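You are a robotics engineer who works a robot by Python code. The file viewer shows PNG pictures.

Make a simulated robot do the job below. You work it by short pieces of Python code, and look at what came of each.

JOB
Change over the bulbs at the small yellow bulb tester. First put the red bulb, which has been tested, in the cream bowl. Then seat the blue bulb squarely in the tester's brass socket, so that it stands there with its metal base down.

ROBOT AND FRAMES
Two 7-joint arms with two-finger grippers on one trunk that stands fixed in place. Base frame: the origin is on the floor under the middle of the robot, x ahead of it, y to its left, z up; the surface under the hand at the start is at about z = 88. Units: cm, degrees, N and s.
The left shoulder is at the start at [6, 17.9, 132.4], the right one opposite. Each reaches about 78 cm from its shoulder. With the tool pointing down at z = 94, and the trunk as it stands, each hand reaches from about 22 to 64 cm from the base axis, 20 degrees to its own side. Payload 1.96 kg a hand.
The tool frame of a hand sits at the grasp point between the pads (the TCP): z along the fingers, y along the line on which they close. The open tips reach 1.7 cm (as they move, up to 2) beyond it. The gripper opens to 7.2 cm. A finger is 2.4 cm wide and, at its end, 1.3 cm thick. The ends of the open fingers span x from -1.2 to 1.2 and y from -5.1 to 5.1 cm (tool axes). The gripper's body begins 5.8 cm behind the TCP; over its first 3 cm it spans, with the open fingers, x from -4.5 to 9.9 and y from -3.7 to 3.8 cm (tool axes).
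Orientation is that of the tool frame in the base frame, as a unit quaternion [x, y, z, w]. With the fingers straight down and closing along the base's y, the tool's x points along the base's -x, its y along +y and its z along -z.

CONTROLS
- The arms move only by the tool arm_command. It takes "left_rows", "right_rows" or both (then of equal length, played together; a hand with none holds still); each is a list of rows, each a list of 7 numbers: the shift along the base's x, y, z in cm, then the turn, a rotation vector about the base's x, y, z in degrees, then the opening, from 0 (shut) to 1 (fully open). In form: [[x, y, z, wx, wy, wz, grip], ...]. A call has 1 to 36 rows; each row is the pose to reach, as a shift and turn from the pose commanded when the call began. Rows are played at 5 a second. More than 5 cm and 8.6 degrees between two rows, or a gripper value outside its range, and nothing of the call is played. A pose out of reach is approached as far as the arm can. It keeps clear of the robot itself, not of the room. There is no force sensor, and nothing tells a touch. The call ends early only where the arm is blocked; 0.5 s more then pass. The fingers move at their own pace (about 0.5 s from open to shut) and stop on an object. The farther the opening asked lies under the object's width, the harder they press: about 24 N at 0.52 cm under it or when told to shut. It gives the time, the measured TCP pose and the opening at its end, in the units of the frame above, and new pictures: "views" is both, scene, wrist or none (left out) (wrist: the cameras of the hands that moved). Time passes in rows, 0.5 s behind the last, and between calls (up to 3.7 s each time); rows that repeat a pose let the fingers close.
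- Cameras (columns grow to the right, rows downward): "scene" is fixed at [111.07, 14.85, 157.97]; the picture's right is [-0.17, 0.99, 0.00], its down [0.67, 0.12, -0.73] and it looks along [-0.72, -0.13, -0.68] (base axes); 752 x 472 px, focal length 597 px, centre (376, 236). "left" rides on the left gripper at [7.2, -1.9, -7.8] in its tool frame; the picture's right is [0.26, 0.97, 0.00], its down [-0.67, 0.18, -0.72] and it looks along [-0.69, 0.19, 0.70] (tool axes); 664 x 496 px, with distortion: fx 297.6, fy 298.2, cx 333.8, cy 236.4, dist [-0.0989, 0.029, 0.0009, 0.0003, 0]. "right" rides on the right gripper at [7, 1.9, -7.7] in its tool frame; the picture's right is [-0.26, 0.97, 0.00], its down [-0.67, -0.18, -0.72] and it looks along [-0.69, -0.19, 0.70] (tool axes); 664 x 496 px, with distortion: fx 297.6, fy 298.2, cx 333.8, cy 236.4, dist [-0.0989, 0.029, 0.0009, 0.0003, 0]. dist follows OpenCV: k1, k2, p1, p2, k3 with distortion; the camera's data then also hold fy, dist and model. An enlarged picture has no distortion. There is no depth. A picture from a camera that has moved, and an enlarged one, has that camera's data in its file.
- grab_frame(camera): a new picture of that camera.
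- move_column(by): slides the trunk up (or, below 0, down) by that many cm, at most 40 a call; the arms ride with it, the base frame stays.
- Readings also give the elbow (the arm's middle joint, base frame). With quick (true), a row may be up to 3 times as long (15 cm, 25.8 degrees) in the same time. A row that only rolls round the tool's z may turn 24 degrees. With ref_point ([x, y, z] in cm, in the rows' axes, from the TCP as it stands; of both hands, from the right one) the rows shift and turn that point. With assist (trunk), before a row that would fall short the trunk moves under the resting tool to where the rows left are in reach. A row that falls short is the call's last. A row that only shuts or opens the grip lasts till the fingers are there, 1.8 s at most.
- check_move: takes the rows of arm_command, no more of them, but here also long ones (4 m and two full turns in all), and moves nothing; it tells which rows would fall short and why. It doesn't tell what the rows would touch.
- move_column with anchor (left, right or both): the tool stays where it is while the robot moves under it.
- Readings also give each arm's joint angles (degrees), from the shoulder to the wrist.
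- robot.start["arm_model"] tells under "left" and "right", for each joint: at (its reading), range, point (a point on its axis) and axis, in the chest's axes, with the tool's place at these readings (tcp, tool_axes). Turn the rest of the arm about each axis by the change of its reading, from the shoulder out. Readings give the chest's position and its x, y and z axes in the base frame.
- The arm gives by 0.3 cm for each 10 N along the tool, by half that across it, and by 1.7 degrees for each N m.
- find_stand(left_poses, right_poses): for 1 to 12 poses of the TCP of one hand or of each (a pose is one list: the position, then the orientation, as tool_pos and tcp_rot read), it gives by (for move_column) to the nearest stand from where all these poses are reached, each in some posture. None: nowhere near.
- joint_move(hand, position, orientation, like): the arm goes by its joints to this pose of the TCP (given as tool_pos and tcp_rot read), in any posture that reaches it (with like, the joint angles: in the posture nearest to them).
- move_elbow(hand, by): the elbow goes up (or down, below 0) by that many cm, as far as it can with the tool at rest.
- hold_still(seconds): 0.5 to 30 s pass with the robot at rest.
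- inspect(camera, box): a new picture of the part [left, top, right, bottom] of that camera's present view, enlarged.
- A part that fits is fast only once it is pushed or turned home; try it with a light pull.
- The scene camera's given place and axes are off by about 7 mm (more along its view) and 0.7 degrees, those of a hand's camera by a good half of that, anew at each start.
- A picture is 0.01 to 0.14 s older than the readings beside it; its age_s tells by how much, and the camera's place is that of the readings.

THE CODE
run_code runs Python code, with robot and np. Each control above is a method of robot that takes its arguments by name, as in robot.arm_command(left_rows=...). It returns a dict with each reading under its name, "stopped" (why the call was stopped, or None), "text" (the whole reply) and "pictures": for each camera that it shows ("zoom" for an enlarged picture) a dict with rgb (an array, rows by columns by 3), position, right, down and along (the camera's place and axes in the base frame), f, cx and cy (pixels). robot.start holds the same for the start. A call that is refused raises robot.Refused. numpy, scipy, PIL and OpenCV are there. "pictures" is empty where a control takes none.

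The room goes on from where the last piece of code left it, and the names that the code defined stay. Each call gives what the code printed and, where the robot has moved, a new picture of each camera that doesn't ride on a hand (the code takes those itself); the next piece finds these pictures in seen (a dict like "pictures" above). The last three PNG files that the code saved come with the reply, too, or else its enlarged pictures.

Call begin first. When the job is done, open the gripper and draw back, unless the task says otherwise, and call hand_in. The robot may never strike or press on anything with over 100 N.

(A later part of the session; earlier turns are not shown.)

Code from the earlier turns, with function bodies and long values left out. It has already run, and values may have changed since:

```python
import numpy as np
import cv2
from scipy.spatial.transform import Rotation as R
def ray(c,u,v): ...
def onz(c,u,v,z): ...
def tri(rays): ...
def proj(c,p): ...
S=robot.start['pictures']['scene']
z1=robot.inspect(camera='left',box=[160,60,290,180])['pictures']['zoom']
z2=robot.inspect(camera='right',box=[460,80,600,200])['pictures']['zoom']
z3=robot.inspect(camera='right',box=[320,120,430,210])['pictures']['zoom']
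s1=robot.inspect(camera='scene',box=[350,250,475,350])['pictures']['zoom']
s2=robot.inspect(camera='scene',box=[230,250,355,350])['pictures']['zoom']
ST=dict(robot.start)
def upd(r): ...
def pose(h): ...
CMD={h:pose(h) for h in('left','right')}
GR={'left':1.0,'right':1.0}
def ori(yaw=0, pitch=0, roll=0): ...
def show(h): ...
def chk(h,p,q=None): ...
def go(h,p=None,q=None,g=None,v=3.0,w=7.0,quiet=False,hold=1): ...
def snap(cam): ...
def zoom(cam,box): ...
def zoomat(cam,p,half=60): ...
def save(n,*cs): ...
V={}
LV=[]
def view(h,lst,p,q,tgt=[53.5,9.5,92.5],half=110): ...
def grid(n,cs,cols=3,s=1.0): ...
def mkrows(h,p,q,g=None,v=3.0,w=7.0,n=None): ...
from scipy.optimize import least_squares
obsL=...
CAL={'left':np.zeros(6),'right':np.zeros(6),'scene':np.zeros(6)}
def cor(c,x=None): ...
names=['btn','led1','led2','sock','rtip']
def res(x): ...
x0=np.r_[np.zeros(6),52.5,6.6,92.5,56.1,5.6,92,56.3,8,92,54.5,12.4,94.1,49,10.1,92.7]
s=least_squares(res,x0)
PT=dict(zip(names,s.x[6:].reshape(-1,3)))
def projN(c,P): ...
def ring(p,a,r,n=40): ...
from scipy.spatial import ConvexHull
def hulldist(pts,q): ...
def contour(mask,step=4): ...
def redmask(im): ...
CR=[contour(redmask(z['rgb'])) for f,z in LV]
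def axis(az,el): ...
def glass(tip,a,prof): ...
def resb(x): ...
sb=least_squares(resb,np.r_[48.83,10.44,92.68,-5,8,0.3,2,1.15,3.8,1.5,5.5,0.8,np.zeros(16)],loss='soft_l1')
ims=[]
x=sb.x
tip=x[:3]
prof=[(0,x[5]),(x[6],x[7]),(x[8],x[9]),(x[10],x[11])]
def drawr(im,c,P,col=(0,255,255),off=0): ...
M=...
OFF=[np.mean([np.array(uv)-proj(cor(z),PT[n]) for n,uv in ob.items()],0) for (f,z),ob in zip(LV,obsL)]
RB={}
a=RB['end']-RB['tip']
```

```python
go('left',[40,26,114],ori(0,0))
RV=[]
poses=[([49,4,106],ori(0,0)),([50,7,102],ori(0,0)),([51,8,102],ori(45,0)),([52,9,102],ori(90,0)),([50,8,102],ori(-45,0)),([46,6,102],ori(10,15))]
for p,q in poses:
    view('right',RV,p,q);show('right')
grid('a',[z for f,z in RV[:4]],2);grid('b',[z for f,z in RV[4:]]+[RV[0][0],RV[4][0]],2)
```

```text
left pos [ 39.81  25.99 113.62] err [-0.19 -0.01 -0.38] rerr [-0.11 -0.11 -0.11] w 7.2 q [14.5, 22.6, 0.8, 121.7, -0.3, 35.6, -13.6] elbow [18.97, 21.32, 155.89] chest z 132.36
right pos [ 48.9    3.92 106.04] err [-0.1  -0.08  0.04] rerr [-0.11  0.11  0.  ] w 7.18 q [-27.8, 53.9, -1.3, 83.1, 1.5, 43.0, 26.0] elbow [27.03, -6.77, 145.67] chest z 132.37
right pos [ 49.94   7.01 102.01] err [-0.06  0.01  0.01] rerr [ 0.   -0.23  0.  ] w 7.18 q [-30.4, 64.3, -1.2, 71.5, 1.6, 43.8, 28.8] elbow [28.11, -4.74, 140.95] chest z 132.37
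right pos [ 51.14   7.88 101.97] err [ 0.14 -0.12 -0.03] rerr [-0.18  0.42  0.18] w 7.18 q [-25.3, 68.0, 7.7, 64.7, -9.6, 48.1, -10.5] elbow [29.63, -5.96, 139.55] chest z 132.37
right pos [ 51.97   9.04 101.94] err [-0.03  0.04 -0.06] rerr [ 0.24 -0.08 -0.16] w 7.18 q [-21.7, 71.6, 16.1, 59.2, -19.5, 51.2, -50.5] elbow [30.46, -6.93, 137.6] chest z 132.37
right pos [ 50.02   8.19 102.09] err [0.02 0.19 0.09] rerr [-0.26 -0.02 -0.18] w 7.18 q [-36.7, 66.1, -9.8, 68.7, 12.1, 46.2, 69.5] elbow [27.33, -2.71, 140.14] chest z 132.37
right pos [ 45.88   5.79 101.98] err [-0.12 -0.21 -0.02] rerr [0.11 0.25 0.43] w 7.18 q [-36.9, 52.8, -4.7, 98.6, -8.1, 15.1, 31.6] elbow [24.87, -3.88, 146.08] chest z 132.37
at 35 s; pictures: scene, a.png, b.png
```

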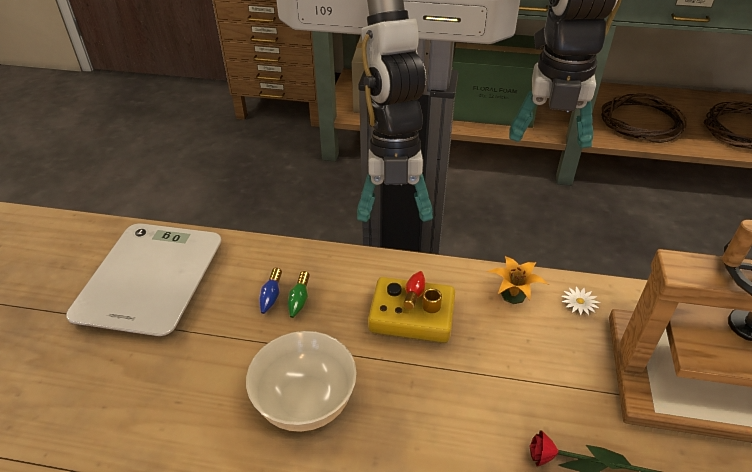

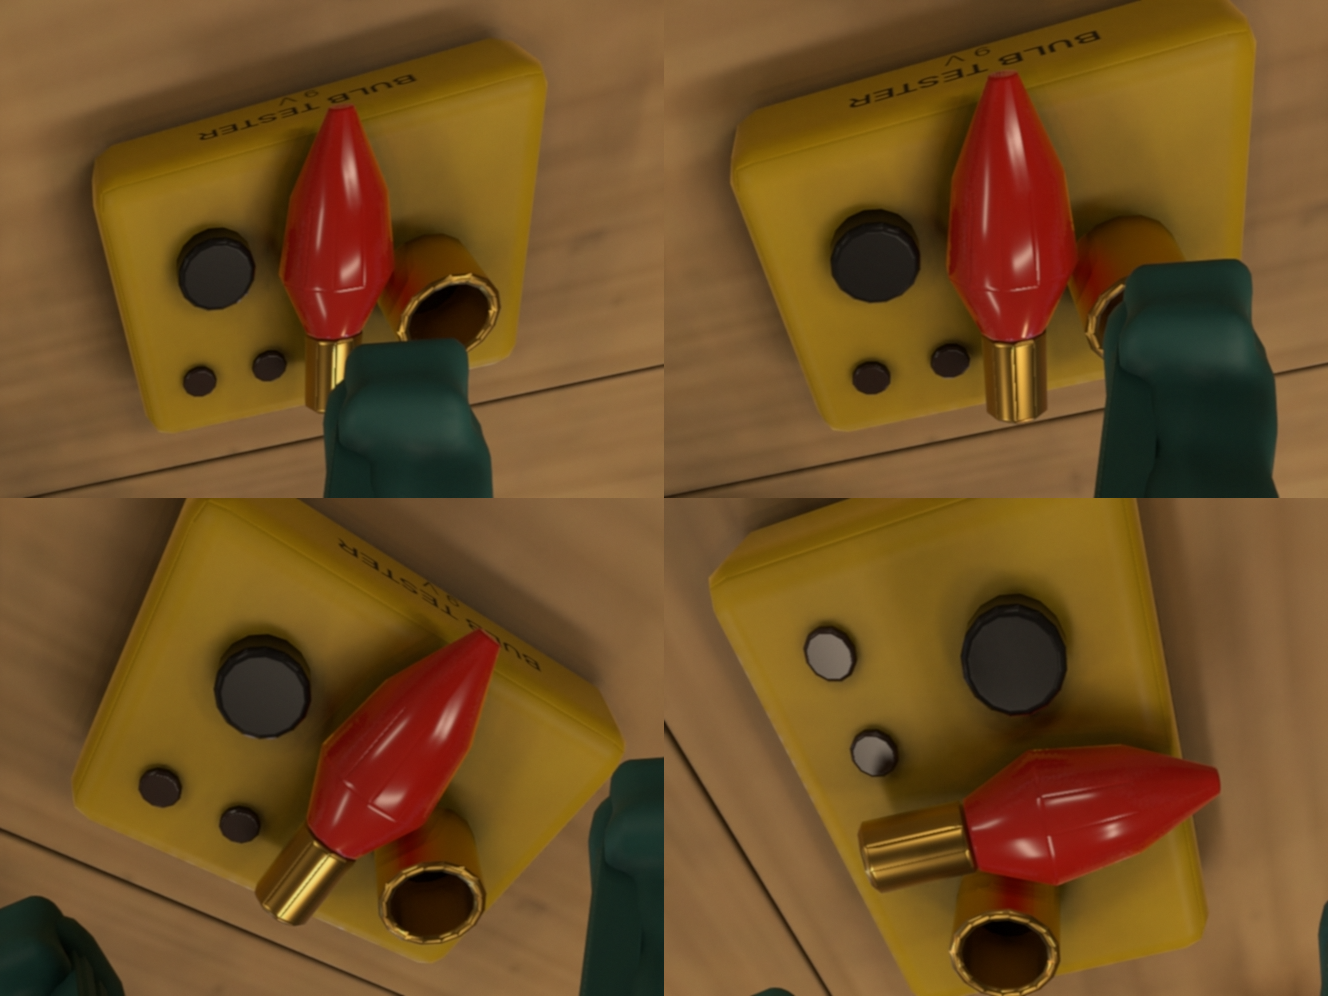

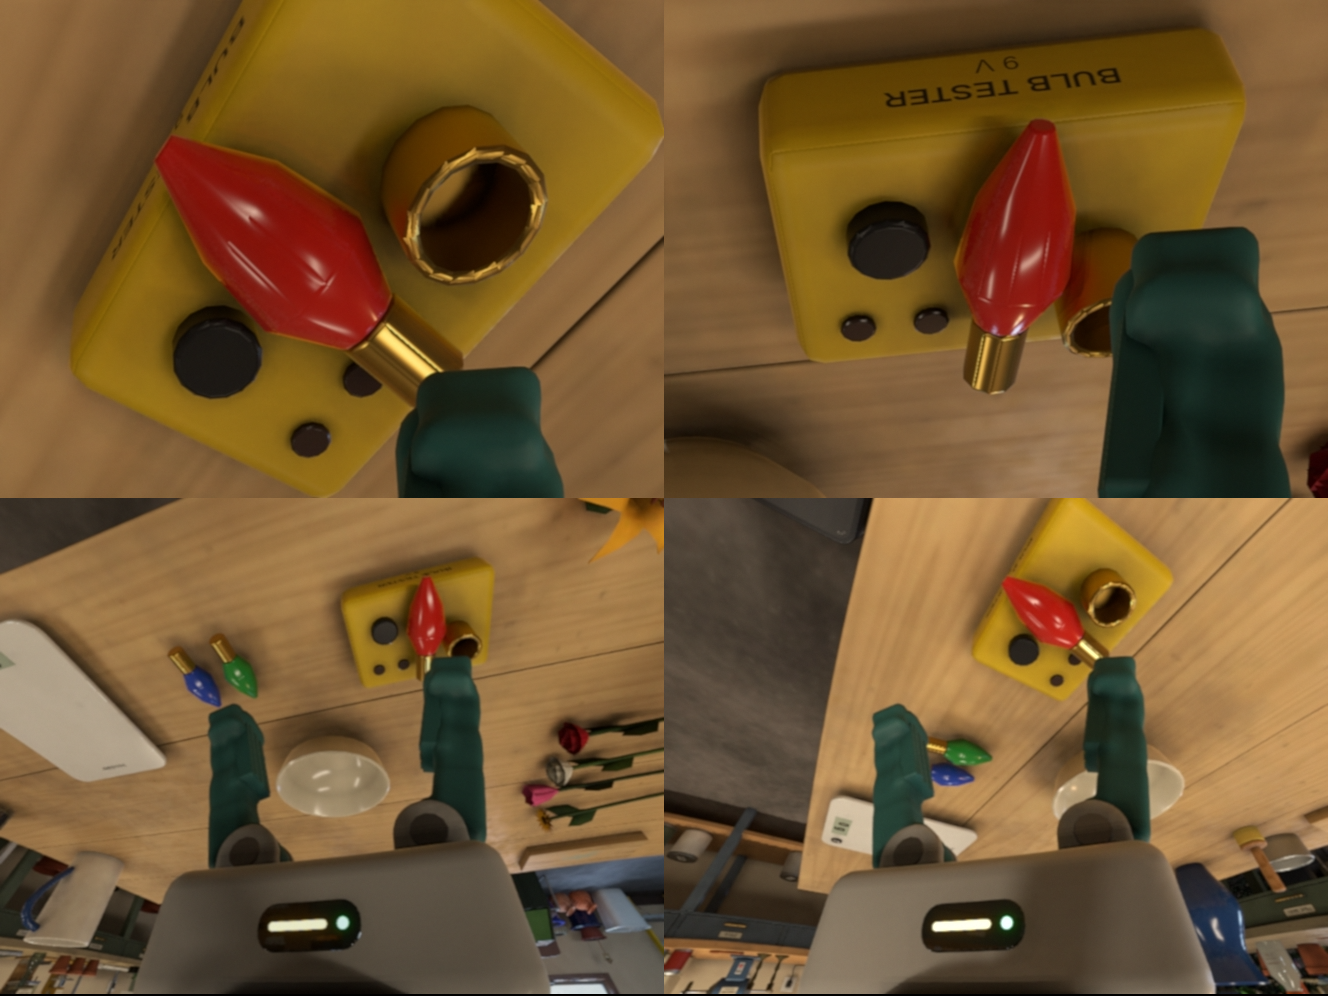

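```python
obsR=[dict(btn=(216,274),led1=(199,383),led2=(269,367),sock=(449,314),rtip=(342,108)),
dict(btn=(211,263),led1=(207,379),led2=(286,362),rtip=(339,75)),
dict(btn=(263,195),led1=(159,290),led2=(239,327),sock=(433,405),rtip=(489,139)),
dict(btn=(350,162),led1=(166,156),led2=(210,256),sock=(341,455),rtip=(554,282)),
dict(btn=(217,357),led1=(310,441),sock=(475,214),rtip=(163,149)),
dict(btn=(224,249),led1=(194,329),led2=(267,322),rtip=(379,127))]
z1['cam']='left';z2['cam']='right';z3['cam']='right';s1['cam']='scene';s2['cam']='scene';S['cam']='scene'
OB=[(z,ob) for (f,z),ob in zip(LV,obsL)]+[(z,ob) for (f,z),ob in zip(RV,obsR)]
OB+=[(z1,dict(rtip=(312,162),sock=(368,350),btn=(211,234),led1=(195,319))),(z2,dict(rtip=(395,133),sock=(456,311),btn=(234,271),led1=(181,371),led2=(251,357))),
(s1,dict(rtip=(414,102),sock=(470,213),btn=(290,178),led1=(239,272),led2=(310,282)))]
def res(x):
    cal=dict(left=x[:6],right=x[6:12],scene=x[12:18]);P=dict(zip(names,x[18:33].reshape(-1,3)));dv=x[33:].reshape(-1,6);o=[]
    for (z,ob),d in zip(OB,dv):
        c=cor(z,cal[z['cam']]+d)
        for n,uv in ob.items(): o+=list((proj(c,P[n])-uv)/1.2)
    return np.r_[o,x[:12]/0.35,x[12:18]/0.7,(dv/[.05,.05,.05,.08,.08,.08]).ravel()]
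s=least_squares(res,np.r_[np.zeros(18),np.ravel([PT[n] for n in names]),np.zeros(6*len(OB))])
CAL=dict(left=s.x[:6],right=s.x[6:12],scene=s.x[12:18]);PT=dict(zip(names,s.x[18:33].reshape(-1,3)));print(CAL,PT,np.std(s.fun))
print(np.sqrt(np.diag(np.linalg.inv(s.jac.T@s.jac)))[:33])
BV=[]
for p,q in [([52,-10,102],ori(0,0)),([52,-11,100],ori(70,0)),([52,-11,100],ori(-70,0))]:
    view('right',BV,p,q,[54,-10,90],110);show('right')
go('right',[56,-3,108],ori(0,10));V['bowl']=zoomat('right',[71,-1.5,92],110)
grid('a',[z for f,z in BV]+[V['bowl']],2)
```

```text
{'left': array([ 0.36, -0.13,  0.76,  0.13,  0.19,  0.05]), 'right': array([-0.25, -0.33, -1.14,  0.01,  0.24,  0.19]), 'scene': array([ 0.01,  0.07, -0.53, -0.13, -0.26,  0.32])} {'btn': array([52.51,  6.97, 92.07]), 'led1': array([56.21,  5.97, 91.68]), 'led2': array([56.22,  8.18, 91.67]), 'sock': array([54.51, 12.8 , 93.76]), 'rtip': array([48.88, 10.48, 92.39])} 0.6178337310448513
[0.05 0.12 0.11 0.14 0.15 0.16 0.06 0.12 0.12 0.18 0.15 0.15 0.51 0.52
 0.46 0.34 0.33 0.34 0.03 0.03 0.14 0.04 0.03 0.14 0.04 0.03 0.14 0.03
 0.03 0.14 0.02 0.02 0.13]
right pos [ 52.06  -9.95 102.07] err [0.06 0.05 0.07] rerr [ 0.   -0.23 -0.11] w 7.18 q [-7.3, 57.9, 3.4, 84.8, -4.7, 37.1, 12.9] elbow [30.4, -14.41, 144.05] chest z 132.37
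right pos [ 51.95 -11.02  99.88] err [-0.05 -0.02 -0.12] rerr [-0.13  0.19 -0.2 ] w 7.18 q [3.7, 62.7, 16.7, 83.7, -25.2, 37.3, -45.2] elbow [31.58, -18.57, 141.96] chest z 132.33
right pos [ 51.95 -10.94 100.08] err [-0.05  0.06  0.08] rerr [-0.07 -0.09  0.04] w 7.18 q [-17.3, 61.8, -11.8, 83.5, 17.5, 36.4, 67.4] elbow [30.65, -11.0, 142.65] chest z 132.33
right pos [ 56.08  -2.98 108.03] err [0.08 0.02 0.03] rerr [0.   0.13 0.  ] w 7.18 q [-18.5, 53.6, -1.0, 79.6, -3.9, 37.3, 20.8] elbow [28.66, -10.37, 145.76] chest z 132.33
at 47 s; pictures: scene, a.png
```

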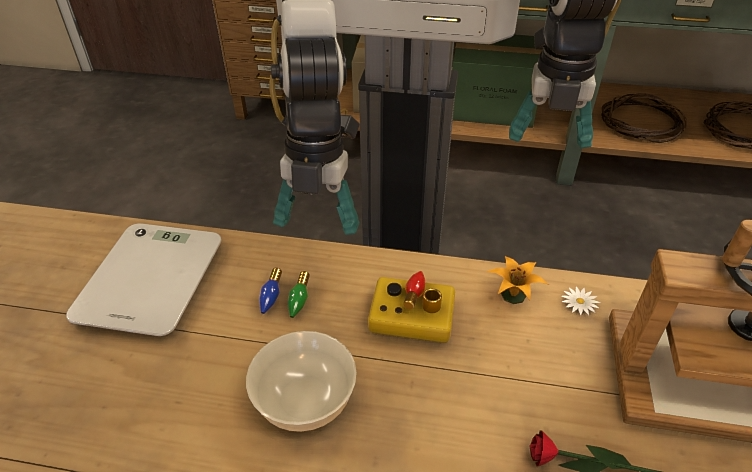

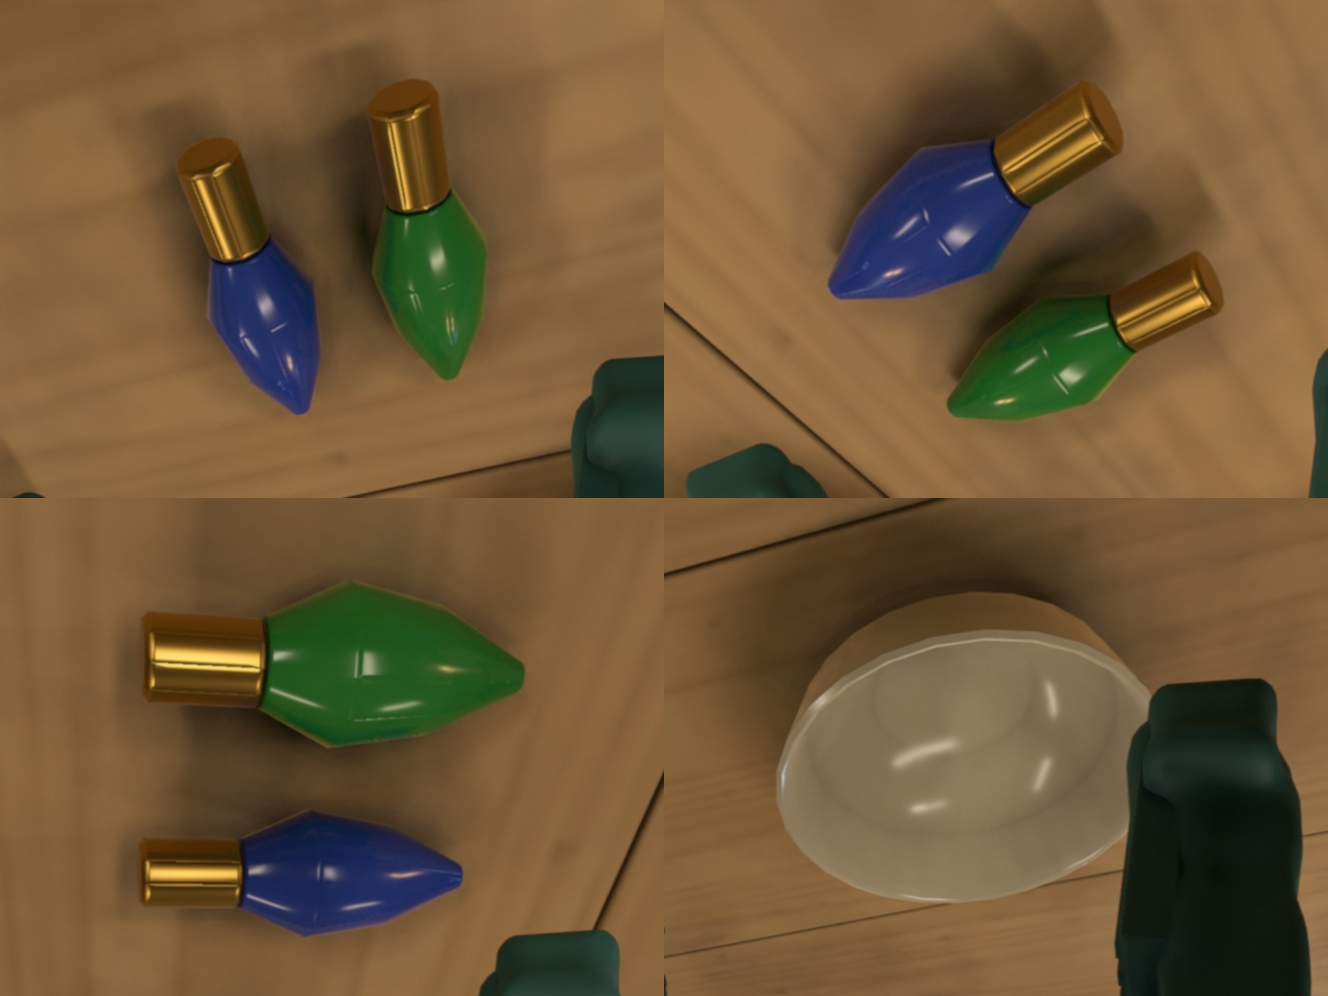

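```python
def rx(a): return R.from_euler('x',a,degrees=True)
RV2=[];LV2=[]
for p,q in [([52,4,102],rx(45)*ori(0,0)),([46,7,102],ori(0,42)),([48,6,102],rx(-30)*ori(0,10))]:
    r=chk('right',p,q)
    if 'every row' in r['text']:
        view('right',RV2,p,q);show('right')
go('right',[42,-16,112],ori(0,0))
for p,q in [([52,14,103],rx(-45)*ori(0,0)),([46,11,102],ori(0,42)),([50,10,103],rx(35)*ori(0,10))]:
    r=chk('left',p,q)
    if 'every row' in r['text']:
        view('left',LV2,p,q);show('left')
def mark(z,pts,col=(0,255,255)):
    im=z['rgb'].copy()
    for p in pts:
        u,v=proj(cor(z),p);cv2.drawMarker(im,(int(round(u)),int(round(v))),col,cv2.MARKER_CROSS,8,1)
    return im
grid('a',[z for f,z in RV2],2);grid('b',[z for f,z in LV2],2)
```

```text
every row is in reach
right pos [ 51.96   4.14 102.07] err [-0.04  0.14  0.07] rerr [-0.18 -0.09  0.21] w 7.18 q [15.5, 76.1, 37.9, 78.9, 15.2, 32.8, -17.1] elbow [32.19, -22.77, 136.28] chest z 132.33
every row is in reach
right pos [ 45.99   7.1  101.8 ] err [-0.01  0.1  -0.2 ] rerr [ 0.11 -0.2   0.04] w 7.18 q [-52.3, 56.3, -10.8, 107.4, 59.4, -25.0, -14.0] elbow [21.53, 0.83, 144.66] chest z 132.29
every row is in reach
right pos [ 47.93   5.89 102.06] err [-0.07 -0.11  0.06] rerr [-0.23  0.08 -0.23] w 7.18 q [-33.5, 70.6, 11.5, 66.4, 134.1, -64.7, -115.7] elbow [27.54, -2.49, 138.13] chest z 132.29
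right pos [ 42.08 -15.98 112.17] err [0.08 0.02 0.17] rerr [ 0.11 -0.46  0.23] w 7.18 q [33.1, 33.5, 40.2, 119.0, 145.5, -38.8, -150.1] elbow [21.47, -25.22, 153.61] chest z 132.24
every row is in reach
left pos [ 51.85  14.16 103.2 ] err [-0.15  0.16  0.2 ] rerr [0.33 0.   0.  ] w 7.2 q [29.0, 68.7, 24.1, 80.0, 26.2, 50.8, -36.6] elbow [29.88, 29.39, 139.14] chest z 132.24
every row is in reach
left pos [ 46.13  10.97 101.91] err [ 0.13 -0.03 -0.09] rerr [-0.19  0.16  0.17] w 7.2 q [26.3, 61.6, 36.8, 126.6, 24.9, -50.0, -43.3] elbow [29.47, 27.18, 142.68] chest z 132.24
every row is in reach
left pos [ 49.98   9.84 102.82] err [-0.02 -0.16 -0.18] rerr [ 0.09  0.25 -0.37] w 7.2 q [0.3, 66.2, 32.8, 88.6, 100.5, -68.2, -109.4] elbow [31.95, 15.88, 140.65] chest z 132.24
at 63 s; pictures: scene, a.png, b.png
```

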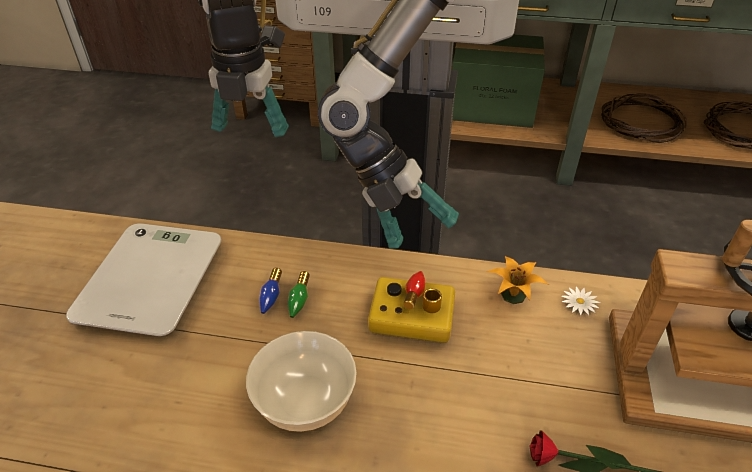

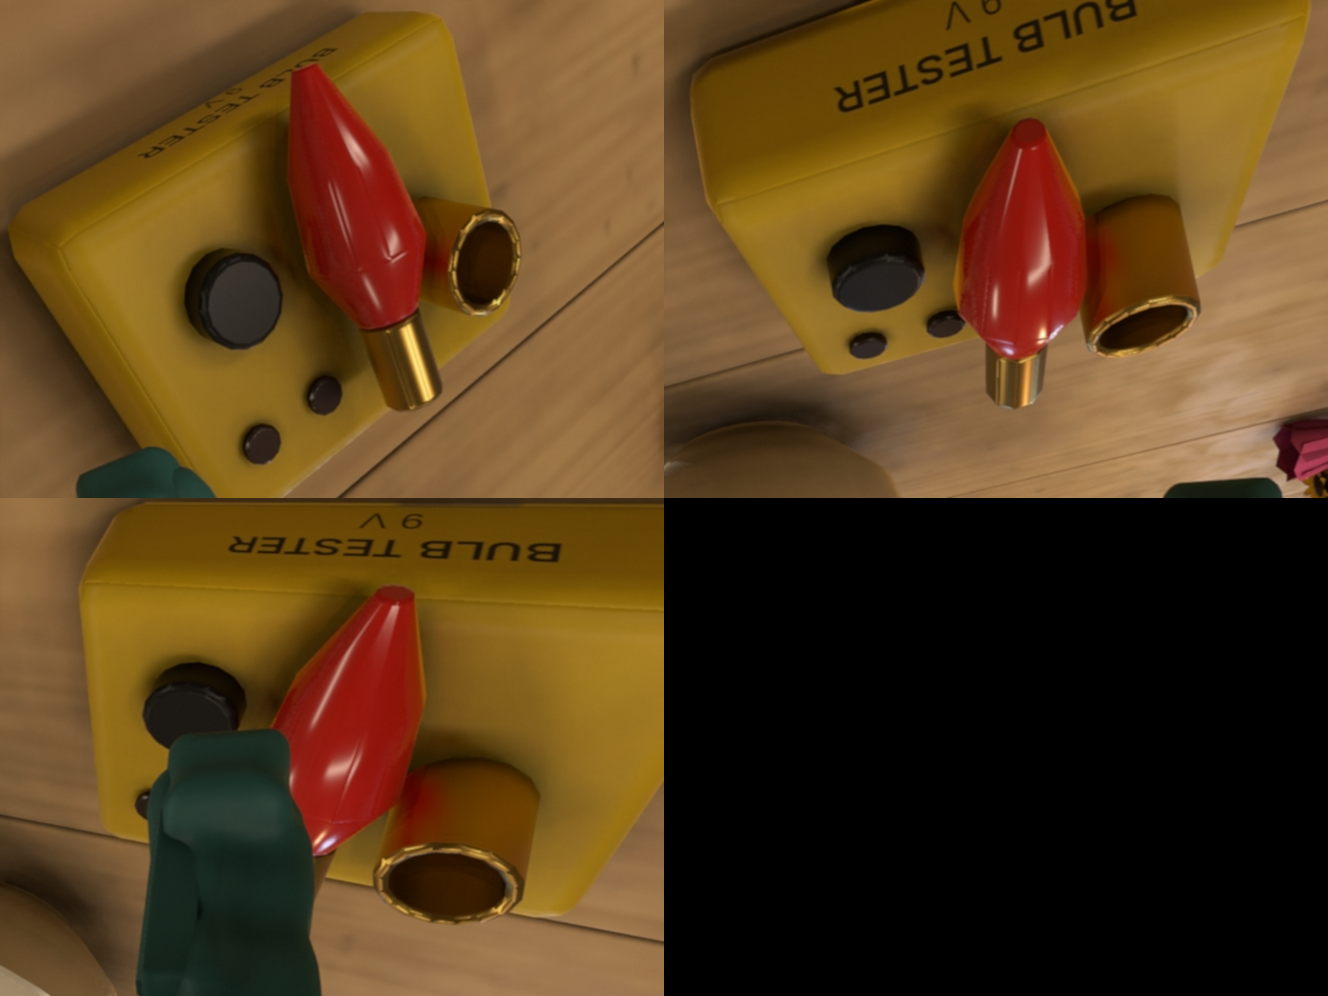

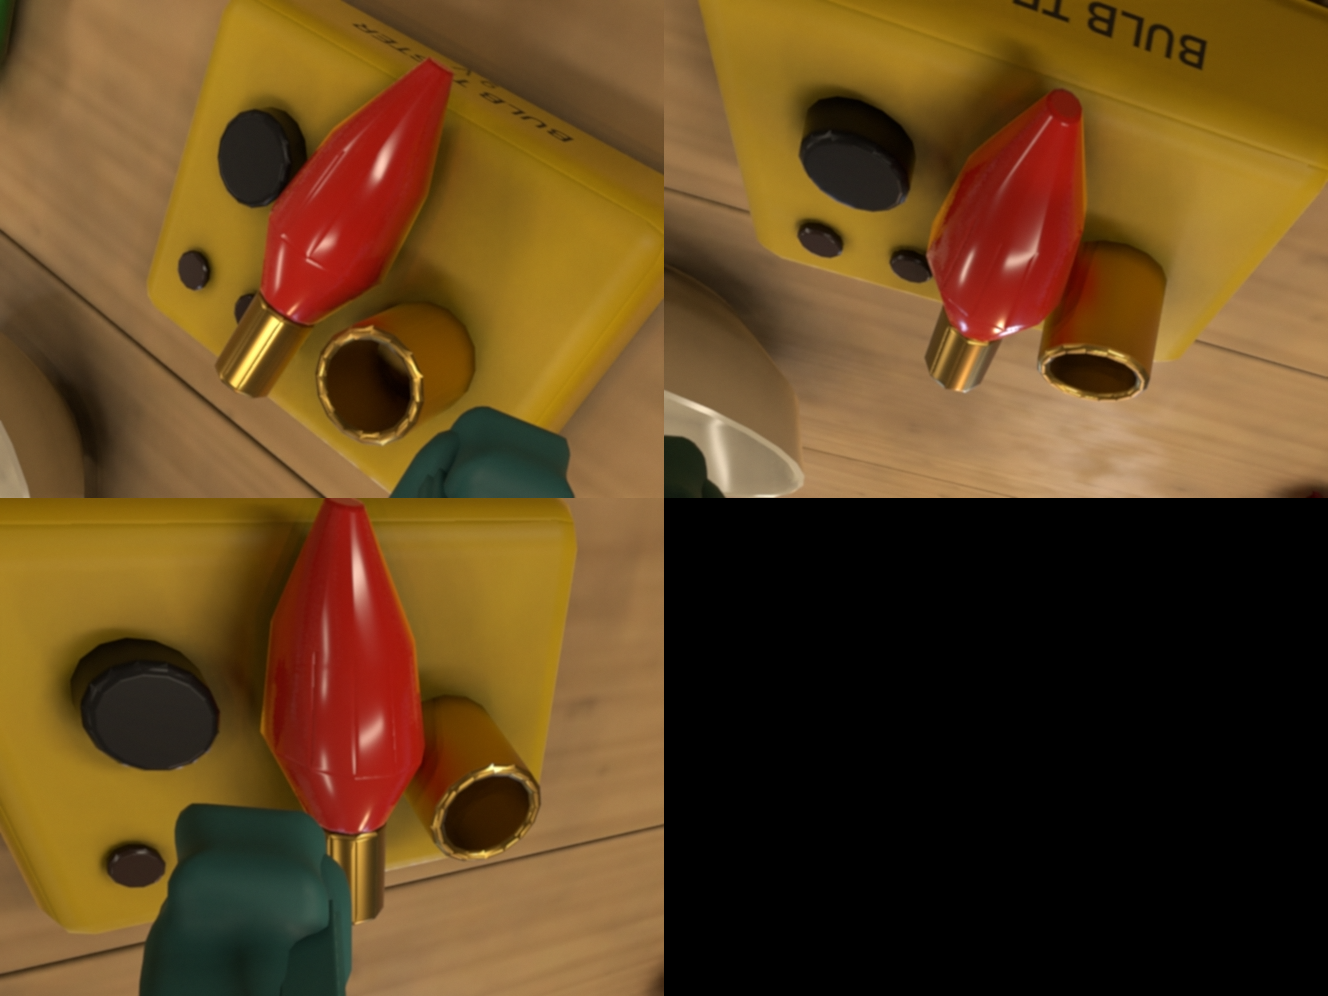

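```python
OB+=[(RV2[0][1],dict(btn=(240,301),led1=(263,444),led2=(325,396),sock=(485,261),rtip=(305,68))),
(RV2[1][1],dict(btn=(213,284),led1=(204,348),sock=(479,326),rtip=(365,133))),
(RV2[2][1],dict(btn=(191,217),sock=(448,385),rtip=(395,97))),
(LV2[0][1],dict(btn=(254,158),led1=(192,271),sock=(370,385),rtip=(439,65))),
(LV2[1][1],dict(btn=(190,171),led1=(155,241),sock=(429,372),rtip=(400,106))),
(LV2[2][1],dict(btn=(150,217),led1=(137,369),sock=(486,314)))]
def res(x):
    cal=dict(left=x[:6],right=x[6:12],scene=x[12:18]);P=dict(zip(names,x[18:33].reshape(-1,3)));dv=x[33:].reshape(-1,6);o=[]
    for (z,ob),d in zip(OB,dv):
        c=cor(z,cal[z['cam']]+d)
        for n,uv in ob.items(): o+=list((proj(c,P[n])-uv)/1.2)
    return np.r_[o,x[:12]/[.35,.35,.8,.4,.4,.4,.35,.35,.8,.4,.4,.4],x[12:18]/[.7,.7,1.5,.7,.7,.7],(dv/[.05,.05,.05,.08,.08,.08]).ravel()]
s=least_squares(res,np.r_[np.zeros(18),np.ravel([PT[n] for n in names]),np.zeros(6*len(OB))])
CAL=dict(left=s.x[:6],right=s.x[6:12],scene=s.x[12:18]);PT=dict(zip(names,s.x[18:33].reshape(-1,3)));print(CAL,PT,np.std(s.fun))
print(np.sqrt(np.diag(np.linalg.inv(s.jac.T@s.jac)))[:33]);print(s.x[33:].reshape(-1,6))
def fitrings(M,views,offs=None):
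    out={}
    for n in ['tip','c2','wide','neck','end']:
        rs=[];an=[]
        for i in M:
            if n not in M[i]: continue
            c=cor(views[i]);of=0 if offs is None else offs[i]
            (o,d1),(o,d2)=[ray(c,*(np.array(uv)-of)) for uv in M[i][n]]
            d=(d1+d2)/np.linalg.norm(d1+d2);rs.append((o,d));an.append(np.linalg.norm(d1-d2)/2)
        if len(rs)<2: continue
        p,e=tri(rs);out[n]=p
        print(n,p,np.array(e),'r',np.array([a_*np.linalg.norm(p-o) for a_,(o,d) in zip(an,rs)]),'s',np.linalg.norm(p-list(out.values())[0]).round(2))
    v=list(out.values());a=v[-1]-v[0];print('az,el',np.degrees(np.arctan2(a[1],a[0])),np.degrees(np.arcsin(a[2]/np.linalg.norm(a))))
    return out
OFF=[np.mean([np.array(uv)-proj(cor(z),PT[n]) for n,uv in ob.items()],0) for (f,z),ob in zip(LV,obsL)]
RB=fitrings(M,[z for f,z in LV],OFF)
MB={0:dict(tip=[(294,412),(310,408)],wide=[(208,316),(314,287)],neck=[(212,257),(269,237)],end=[(179,163),(237,149)]),
1:dict(tip=[(165,284),(174,299)],wide=[(254,148),(329,270)],neck=[(331,140),(368,206)],end=[(420,82),(458,152)]),
2:dict(tip=[(459,368),(458,388)],wide=[(312,312),(305,438)],neck=[(241,341),(241,409)],end=[(143,340),(143,407)])}
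BB=fitrings(MB,[z for f,z in BV])
MG={0:dict(tip=[(442,378),(458,375)],wide=[(372,268),(486,247)],neck=[(387,205),(451,191)],end=[(369,106),(437,92)]),
1:dict(tip=[(283,403),(290,417)],wide=[(378,298),(430,402)],neck=[(446,295),(472,351)],end=[(531,252),(556,311)]),
2:dict(tip=[(522,165),(521,191)],wide=[(352,82),(329,250)],neck=[(265,120),(261,209)],end=[(147,114),(146,203)])}
GB=fitrings(MG,[z for f,z in BV])
# bowl rim
sb_=zoom('scene',[235,320,370,440])
rim=[(sb_,[(385,43),(250,85),(178,162),(154,255),(190,340),(280,400),(372,411),(470,385),(560,305),(588,215),(565,125),(490,65)]),
(V['bowl'],[(113,282),(150,205),(250,145),(340,132),(440,158),(150,363),(280,403),(400,380)])]
def rb(x):
    return [np.linalg.norm(onz(cor(c),u,v,x[2])[:2]-x[:2])-x[3] for c,ps in rim for u,v in ps]
sb=least_squares(rb,[71,-1,95,6.6]);print('bowl',sb.x,np.std(sb.fun))
```

```text
{'left': array([ 0.39, -0.11,  0.76,  0.15,  0.12,  0.21]), 'right': array([-0.23, -0.26, -1.13,  0.15,  0.16,  0.2 ]), 'scene': array([-0.06, -0.11, -0.57, -0.21, -0.22,  0.31])} {'btn': array([52.48,  6.97, 92.12]), 'led1': array([56.18,  5.97, 91.71]), 'led2': array([56.19,  8.17, 91.7 ]), 'sock': array([54.49, 12.79, 93.82]), 'rtip': array([48.87, 10.48, 92.42])} 0.6419116371932696
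[0.05 0.05 0.06 0.12 0.13 0.13 0.05 0.06 0.07 0.15 0.13 0.12 0.51 0.51
 0.53 0.33 0.33 0.32 0.03 0.02 0.05 0.03 0.03 0.05 0.04 0.03 0.05 0.03
 0.03 0.04 0.02 0.02 0.04]
[[ 0.01  0.   -0.   -0.    0.03 -0.01]
 [-0.01  0.05  0.05 -0.04  0.   -0.  ]
 [-0.01 -0.03 -0.01  0.03 -0.03  0.03]
 [-0.06  0.05  0.02 -0.05 -0.04 -0.03]
 [-0.   -0.02 -0.04  0.03 -0.02  0.  ]
 [ 0.03  0.03  0.01 -0.03  0.03  0.  ]
 [-0.09 -0.07 -0.01  0.06 -0.05 -0.04]
 [ 0.   -0.03 -0.02  0.03 -0.    0.01]
 [-0.06 -0.04 -0.01  0.06 -0.05 -0.01]
 [-0.05  0.02  0.02 -0.02 -0.03 -0.02]
 [-0.   -0.08 -0.03  0.07  0.   -0.02]
 [ 0.08 -0.02 -0.04  0.02  0.06  0.04]
 [-0.02 -0.04 -0.02  0.04 -0.01  0.01]
 [ 0.01  0.05  0.   -0.07  0.02 -0.01]
 [-0.02  0.04 -0.   -0.07 -0.03 -0.06]
 [ 0.05  0.02  0.   -0.02  0.06  0.05]
 [-0.   -0.   -0.   -0.   -0.    0.  ]
 [ 0.06  0.06 -0.01 -0.06  0.06 -0.01]
 [-0.05 -0.03  0.02  0.04 -0.04 -0.02]
 [-0.03  0.05  0.06 -0.06 -0.05 -0.01]
 [ 0.04  0.05 -0.02 -0.02  0.02  0.04]
 [ 0.08 -0.04  0.01  0.04  0.07  0.04]
 [ 0.02 -0.03  0.01  0.02  0.    0.02]]
tip [48.87 10.47 92.48] [0.01 0.03 0.01 0.01 0.01] r [0.26 0.28 0.28 0.26 0.28] s 0.0
c2 [50.8  10.29 92.75] [0.05 0.11 0.09 0.04 0.2 ] r [1.19 1.16 1.21 1.16 1.15] s 1.96
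wide [52.79 10.06 92.97] [0.04 0.05 0.04 0.08 0.02] r [1.46 1.45 1.46 1.47 1.49] s 3.97
neck [54.43  9.87 93.3 ] [0.01 0.08 0.1  0.05 0.03] r [0.69 0.77 0.67 0.7  0.74] s 5.66
end [56.64  9.65 93.62] [0.02 0.01 0.08 0.03 0.06] r [0.76 0.78 0.76 0.73 0.68] s 7.9
az,el -6.025674813901143 8.348797159858147
tip [ 57.85 -12.04  89.06] [0.04 0.04 0.08] r [0.25 0.2  0.24] s 0.0
wide [ 53.97 -12.03  89.57] [0.06 0.04 0.03] r [1.44 1.49 1.44] s 3.92
neck [ 52.34 -12.02  89.81] [0.06 0.02 0.05] r [0.75 0.75 0.77] s 5.56
end [ 50.05 -11.98  90.17] [0.04 0.03 0.05] r [0.67 0.74 0.74] s 7.88
az,el 179.5884071193923 8.043930379348058
tip [57.92 -7.56 89.  ] [0.06 0.02 0.08] r [0.23 0.21 0.24] s 0.0
wide [53.97 -7.57 89.58] [0.06 0.01 0.07] r [1.44 1.45 1.47] s 3.99
neck [52.37 -7.55 89.79] [0.05 0.   0.05] r [0.77 0.74 0.77] s 5.61
end [50.08 -7.53 90.14] [0.03 0.03 0.05] r [0.74 0.73 0.75] s 7.92
az,el 179.724794659995 8.213385461272052
bowl [70.32 -2.27 93.52  6.97] 0.05490206507539099
at 63 s; pictures: 121_zoom.png
```

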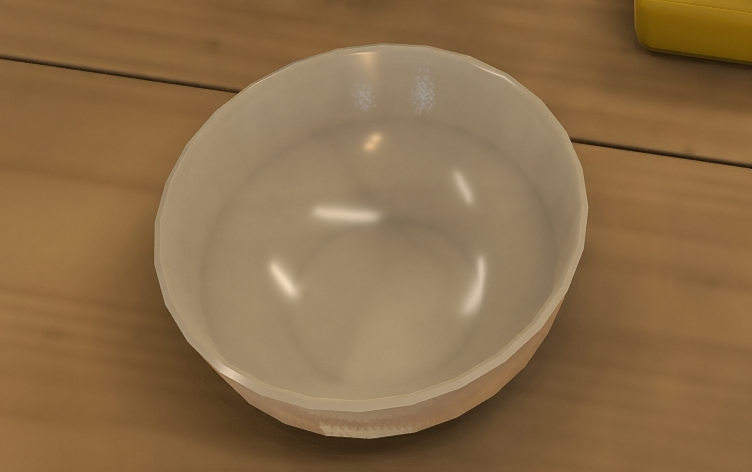

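```python
def P7(p,q): return [float(x) for x in list(p)+list(q.as_quat())]
qg=ori(-6,30,180)
for pit in (30,35,40):
    qb=ori(-15,pit,180)
    print(pit,robot.find_stand(left_poses=[P7([50.7,10.3,94.1],qg),P7([50.7,10.3,102],qg),P7([68,-1.6,101],qb),P7([68,-1.6,91.5],qb)])['text'])
go('left',[46,14,108],ori(-6,15))
show('right')
q0=pose('left')[1]
for sgn in(1,-1):
    rows=[[0,0,0]+list(q0.apply([0,0,sgn*a]))+[1] for a in np.arange(20,181,20)]
    print(sgn,robot.check_move(left_rows=rows)['text'])
```

```text
30 by: None
35 by: -20.0
40 by: -20.0
left pos [ 46.12  14.26 108.34] err [0.12 0.26 0.34] rerr [-0.07 -0.41  0.21] w 7.2 q [37.3, 45.9, 46.9, 119.6, 103.7, -29.5, -121.0] elbow [24.49, 28.5, 149.53] chest z 132.24
right pos [ 42.09 -16.04 112.09] err [ 0.09 -0.04  0.09] rerr [ 0.11 -0.46  0.11] w 7.18 q [33.1, 33.4, 40.2, 119.1, 145.5, -38.8, -150.1] elbow [21.65, -25.36, 153.46] chest z 132.24
1 left hand would fall short: row 3, 4, 5, 6, 7, 8, 9 (row 3: joint 7 at its end (1 is at the shoulder); short by 0.0 cm and 5.0 degrees; another posture of the arm reaches the last pose; with assist the robot looks for a place from which the rows are in reach)
-1 every row is in reach
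at 65 s; pictures: scene
```

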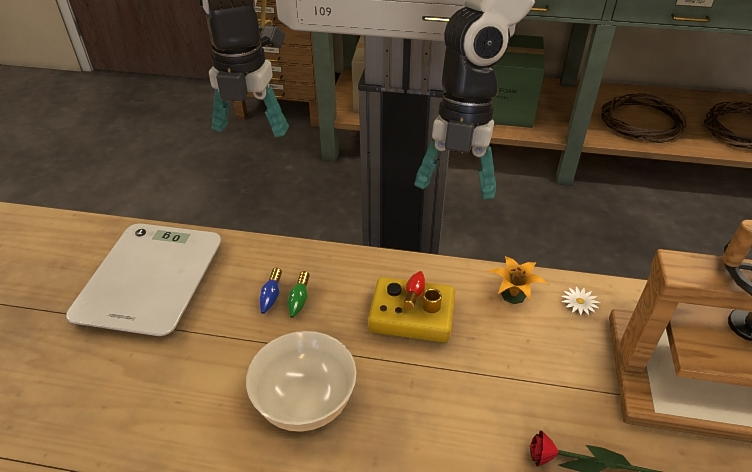

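```python
def roll(h,ang,g=None):
    p0,q0=pose(h);n=int(np.ceil(abs(ang)/15));g=GR[h] if g is None else g
    rows=[[0,0,0]+list(q0.apply([0,0,ang*k/n]))+[g] for k in range(1,n+1)]
    r=upd(robot.arm_command(**{h+'_rows':rows+[rows[-1]]}));GR[h]=g;CMD[h]=(p0,q0*R.from_euler('z',ang,degrees=True));show(h)
roll('left',-180)
qg=ori(-6,35,180)
go('left',[48,10.5,103],qg,g=0.57)
go('left',[50.42,10.31,99],qg,v=2)
r=upd(robot.joint_move(hand='right',position=[44,-14,112],orientation=list(ori(0,0).as_quat()),like=[-5,35,0,110,0,35,5]));CMD['right']=pose('right');show('right')
r=chk('right',[50,-6,100],ori(85,20))
if 'every row' in r['text']:
    go('right',[48,-8,106],ori(85,20));go('right',[50,-6,100],ori(85,20))
V['lf']=snap('left');V['rz']=zoomat('right',[51,10,95],110);V['rf']=snap('right');V['sz']=zoomat('scene',[51,10,96],65)
grid('a',[V['lf'],V['rf'],V['rz'],V['sz']],2)
```

```text
left pos [ 46.13  14.23 108.34] err [ 0.01 -0.03  0.  ] rerr [ 0.06 -0.12  0.36] w 7.2 q [10.0, 35.0, 16.5, 119.6, 140.8, -13.6, 34.1] elbow [24.24, 20.09, 152.67] chest z 132.36
left pos [ 47.84  10.49 102.95] err [-0.16 -0.01 -0.05] rerr [-0.02  0.05 -0.02] w 4.06 q [-39.5, 52.2, -27.9, 122.0, 159.0, 26.4, 44.0] elbow [24.8, 4.7, 146.59] chest z 132.36
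left pos [50.48 10.25 98.61] err [ 0.06 -0.06 -0.39] rerr [0.05 0.05 0.13] w 4.06 q [-39.2, 63.6, -28.7, 111.4, 157.2, 27.2, 50.6] elbow [26.82, 3.3, 141.73] chest z 132.37
right pos [ 44.   -14.09 112.01] err [0. 0. 0.] rerr [0. 0. 0.] w 7.18 q [-7.5, 30.2, -2.0, 113.4, 1.9, 36.3, 4.3] elbow [22.39, -15.89, 154.04] chest z 132.39
every row is in reach
right pos [ 48.03  -7.89 106.02] err [0.03 0.11 0.02] rerr [ 0.21 -0.24 -0.23] w 7.18 q [22.3, 52.5, 32.8, 102.2, -11.1, 28.9, -76.5] elbow [28.31, -24.69, 146.56] chest z 132.39
right pos [49.91 -5.94 99.92] err [-0.09  0.06 -0.08] rerr [-0.1   0.37  0.13] w 7.18 q [15.4, 64.7, 28.9, 90.7, -13.3, 27.5, -75.7] elbow [31.08, -23.32, 141.2] chest z 132.33
at 78 s; pictures: scene, a.png
```

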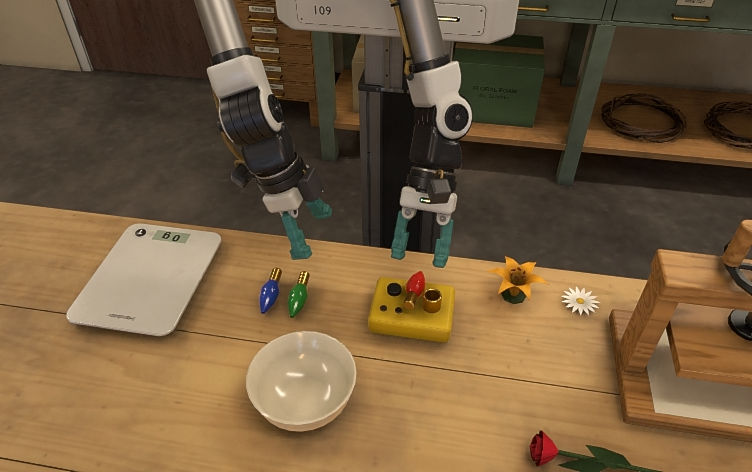

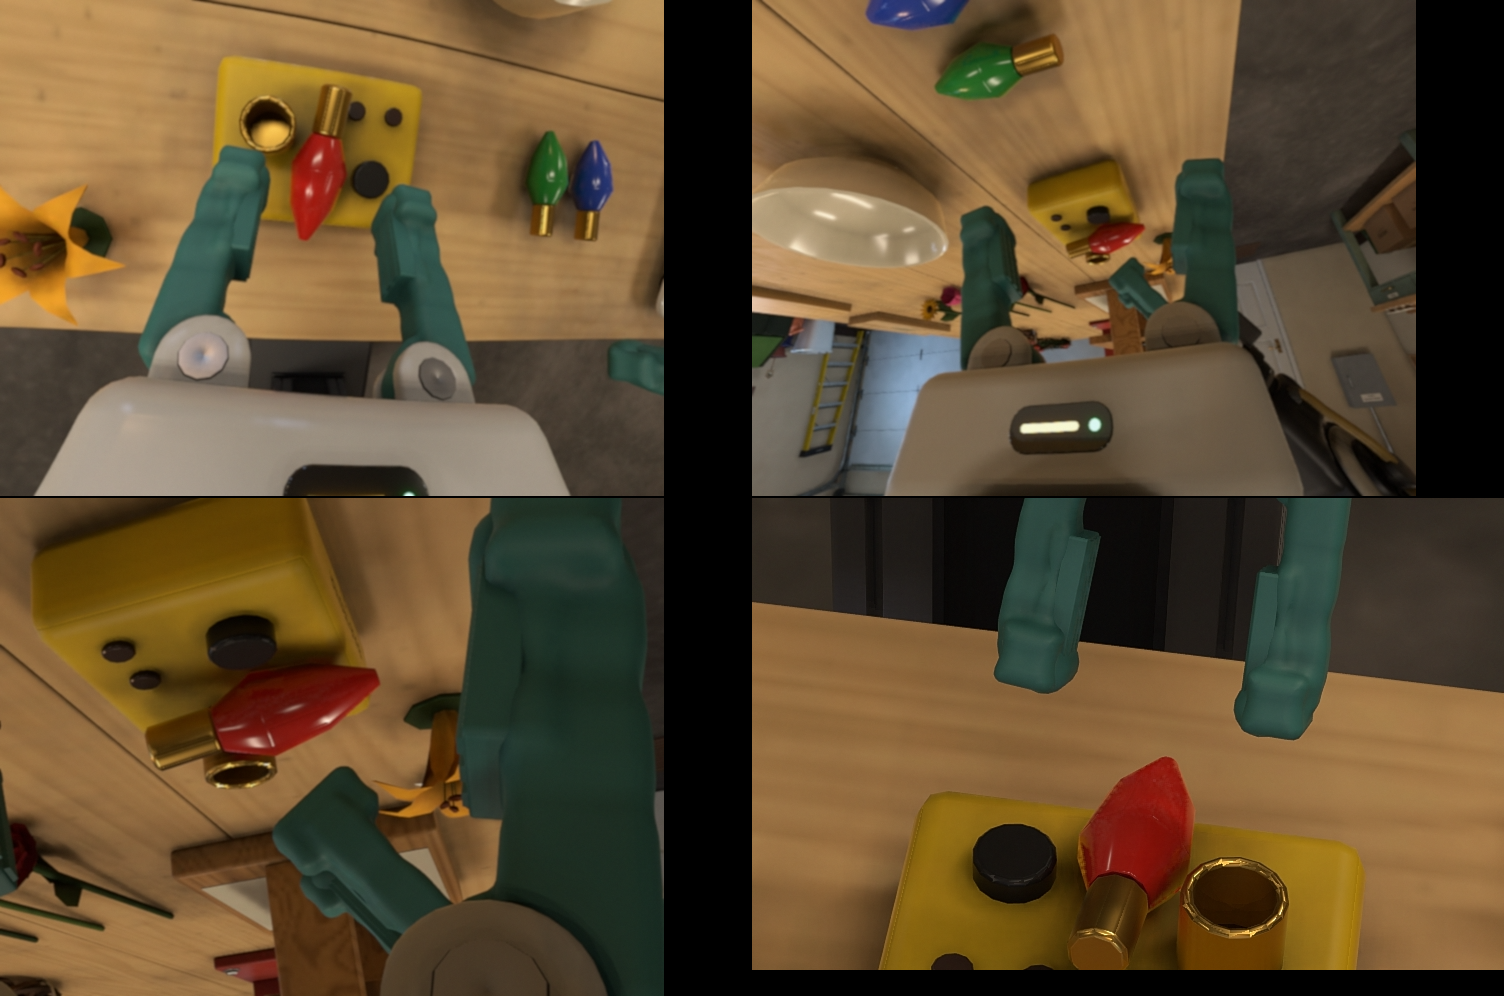

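```python
def fine(h,p,q=None,tol=0.12,n=2,v=1.0):
    go(h,p,q,v=v,quiet=True,hold=2)
    for i in range(n):
        if np.linalg.norm(pose(h)[0]-p)<tol: break
        go(h,p,q,v=v,quiet=True,hold=2)
    show(h)
def fingers(im,c,h,col=(0,255,255),zt=2.0):
    p,q=pose(h);w=ST[h+'_width']/2
    for sg in(1,-1):
        P=p+q.apply([[1.2,sg*w,zt],[-1.2,sg*w,zt],[-1.2,sg*(w+1.3),zt],[1.2,sg*(w+1.3),zt]])
        drawr(im,c,P,col)
    return im
def ov(z,h):
    im=z['rgb'].copy();c=cor(z);fingers(im,c,h)
    drawr(im,c,ring(PT['sock'],np.array([0,0,1.]),1.3),(0,255,0));drawr(im,c,ring(PT['btn'],np.array([0,0,1.]),1.08),(0,255,0))
    return im
fine('left',[50.42,10.31,95.6],qg)
V['lz']=zoomat('left',[52,10,93],130);V['rz']=zoomat('right',[52,10,93.5],70);V['sz']=zoomat('scene',[52,10,93.5],63)
grid('a',[ov(V[k],'left') for k in('lz','rz','sz')],2)
```

```text
left pos [50.5  10.33 95.63] err [0.08 0.02 0.03] rerr [ 0.   -0.09 -0.13] w 4.06 q [-39.1, 70.1, -28.1, 107.5, 160.6, 29.1, 50.1] elbow [27.6, 2.59, 138.73] chest z 132.33
at 80 s; pictures: scene, a.png
```

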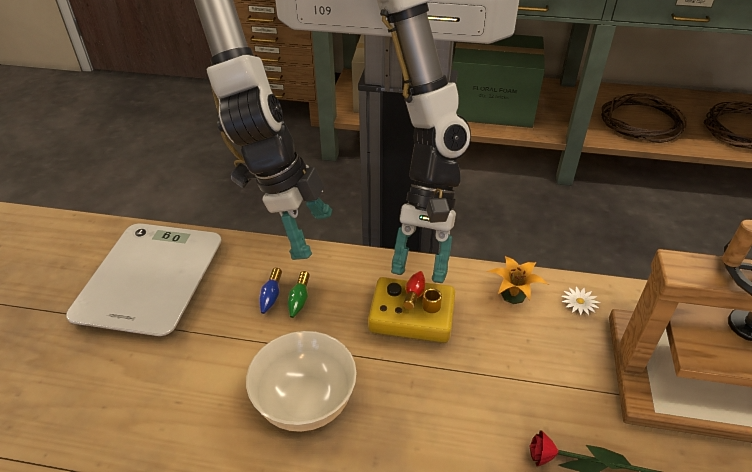

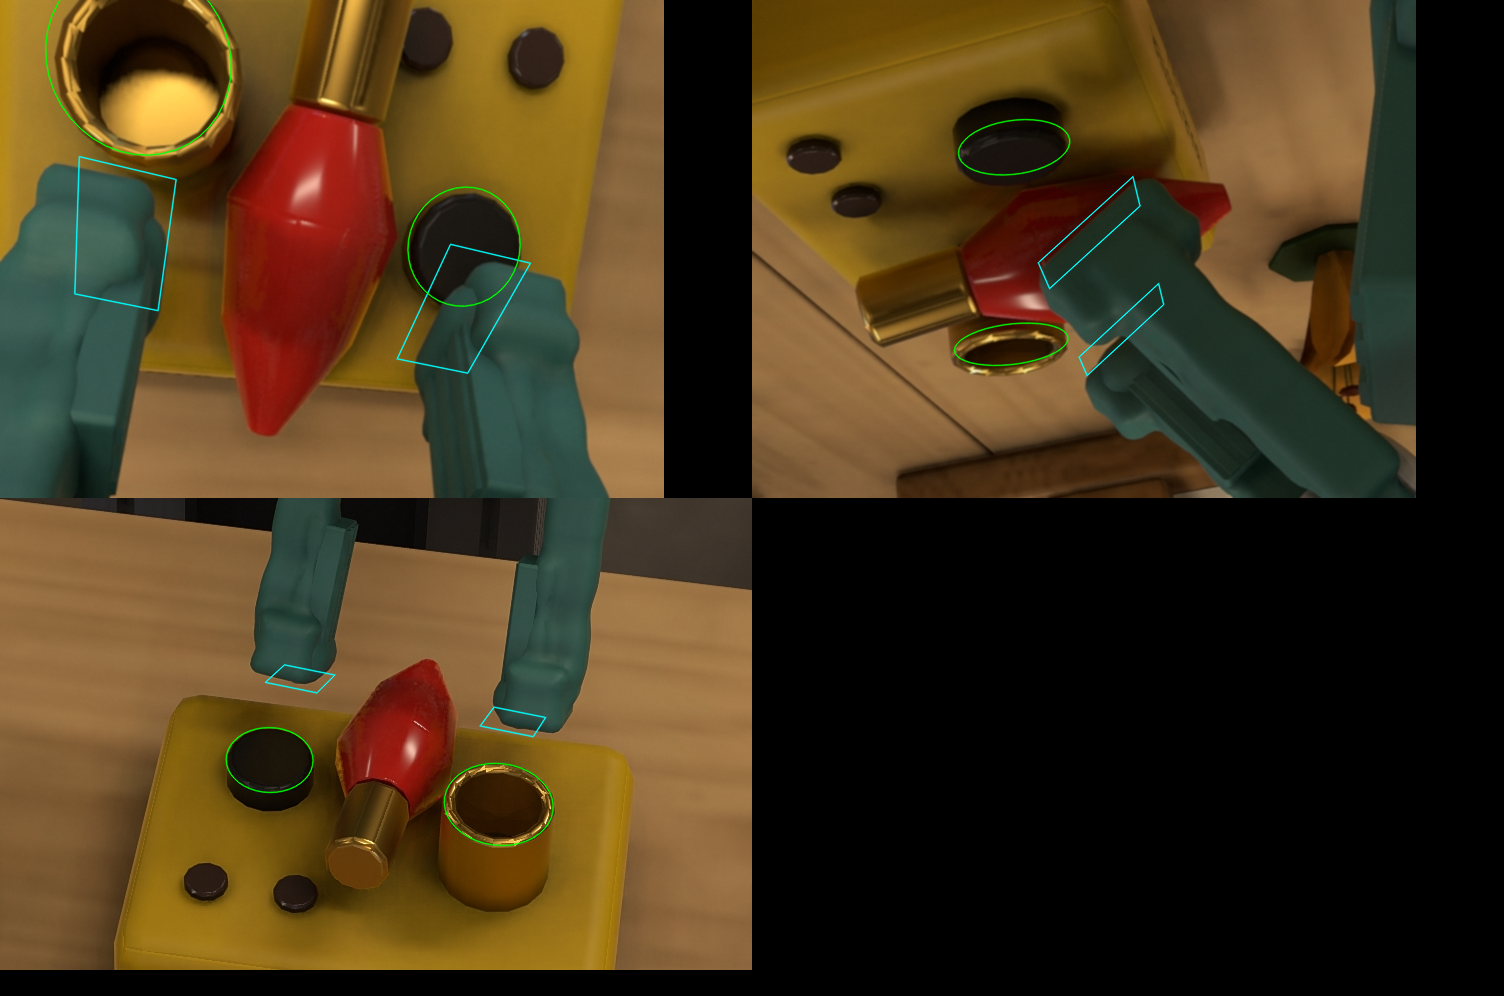

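```python
go('left',[50.3,10.3,100],qg)
qg=ori(-6,3,180)
r=chk('left',[50.2,10.33,100],qg)
if 'every row' in r['text']:
    go('left',[50.2,10.33,100],qg,w=5)
    print(chk('left',[50.2,10.33,93.7],qg)['stopped'])
    fine('left',[50.2,10.33,94.8],qg)
    V['lz']=zoomat('left',[51.5,10,93],130);V['rz']=zoomat('right',[52,10,93],70);V['sz']=zoomat('scene',[52,10,93.5],63)
    grid('a',[ov(V[k],'left') for k in('lz','rz','sz')],2)
```

```text
left pos [ 50.28  10.33 100.2 ] err [-0.02  0.03  0.2 ] rerr [ 0.   -0.09 -0.13] w 4.06 q [-39.6, 60.4, -29.0, 113.9, 156.4, 26.6, 50.2] elbow [26.25, 3.07, 142.98] chest z 132.33
every row is in reach
left pos [50.12 10.41 99.86] err [-0.08  0.08 -0.14] rerr [-0.06  0.36  0.15] w 4.06 q [11.9, 62.3, 27.5, 91.7, 134.4, -34.6, 34.7] elbow [31.08, 21.61, 142.33] chest z 132.39
every row is in reach
None
left pos [50.22 10.29 94.71] err [ 0.02 -0.04 -0.09] rerr [0.15 0.01 0.15] w 4.06 q [9.2, 70.7, 24.3, 86.0, 131.4, -30.9, 36.4] elbow [32.13, 20.65, 138.43] chest z 132.39
at 84 s; pictures: scene, a.png
```

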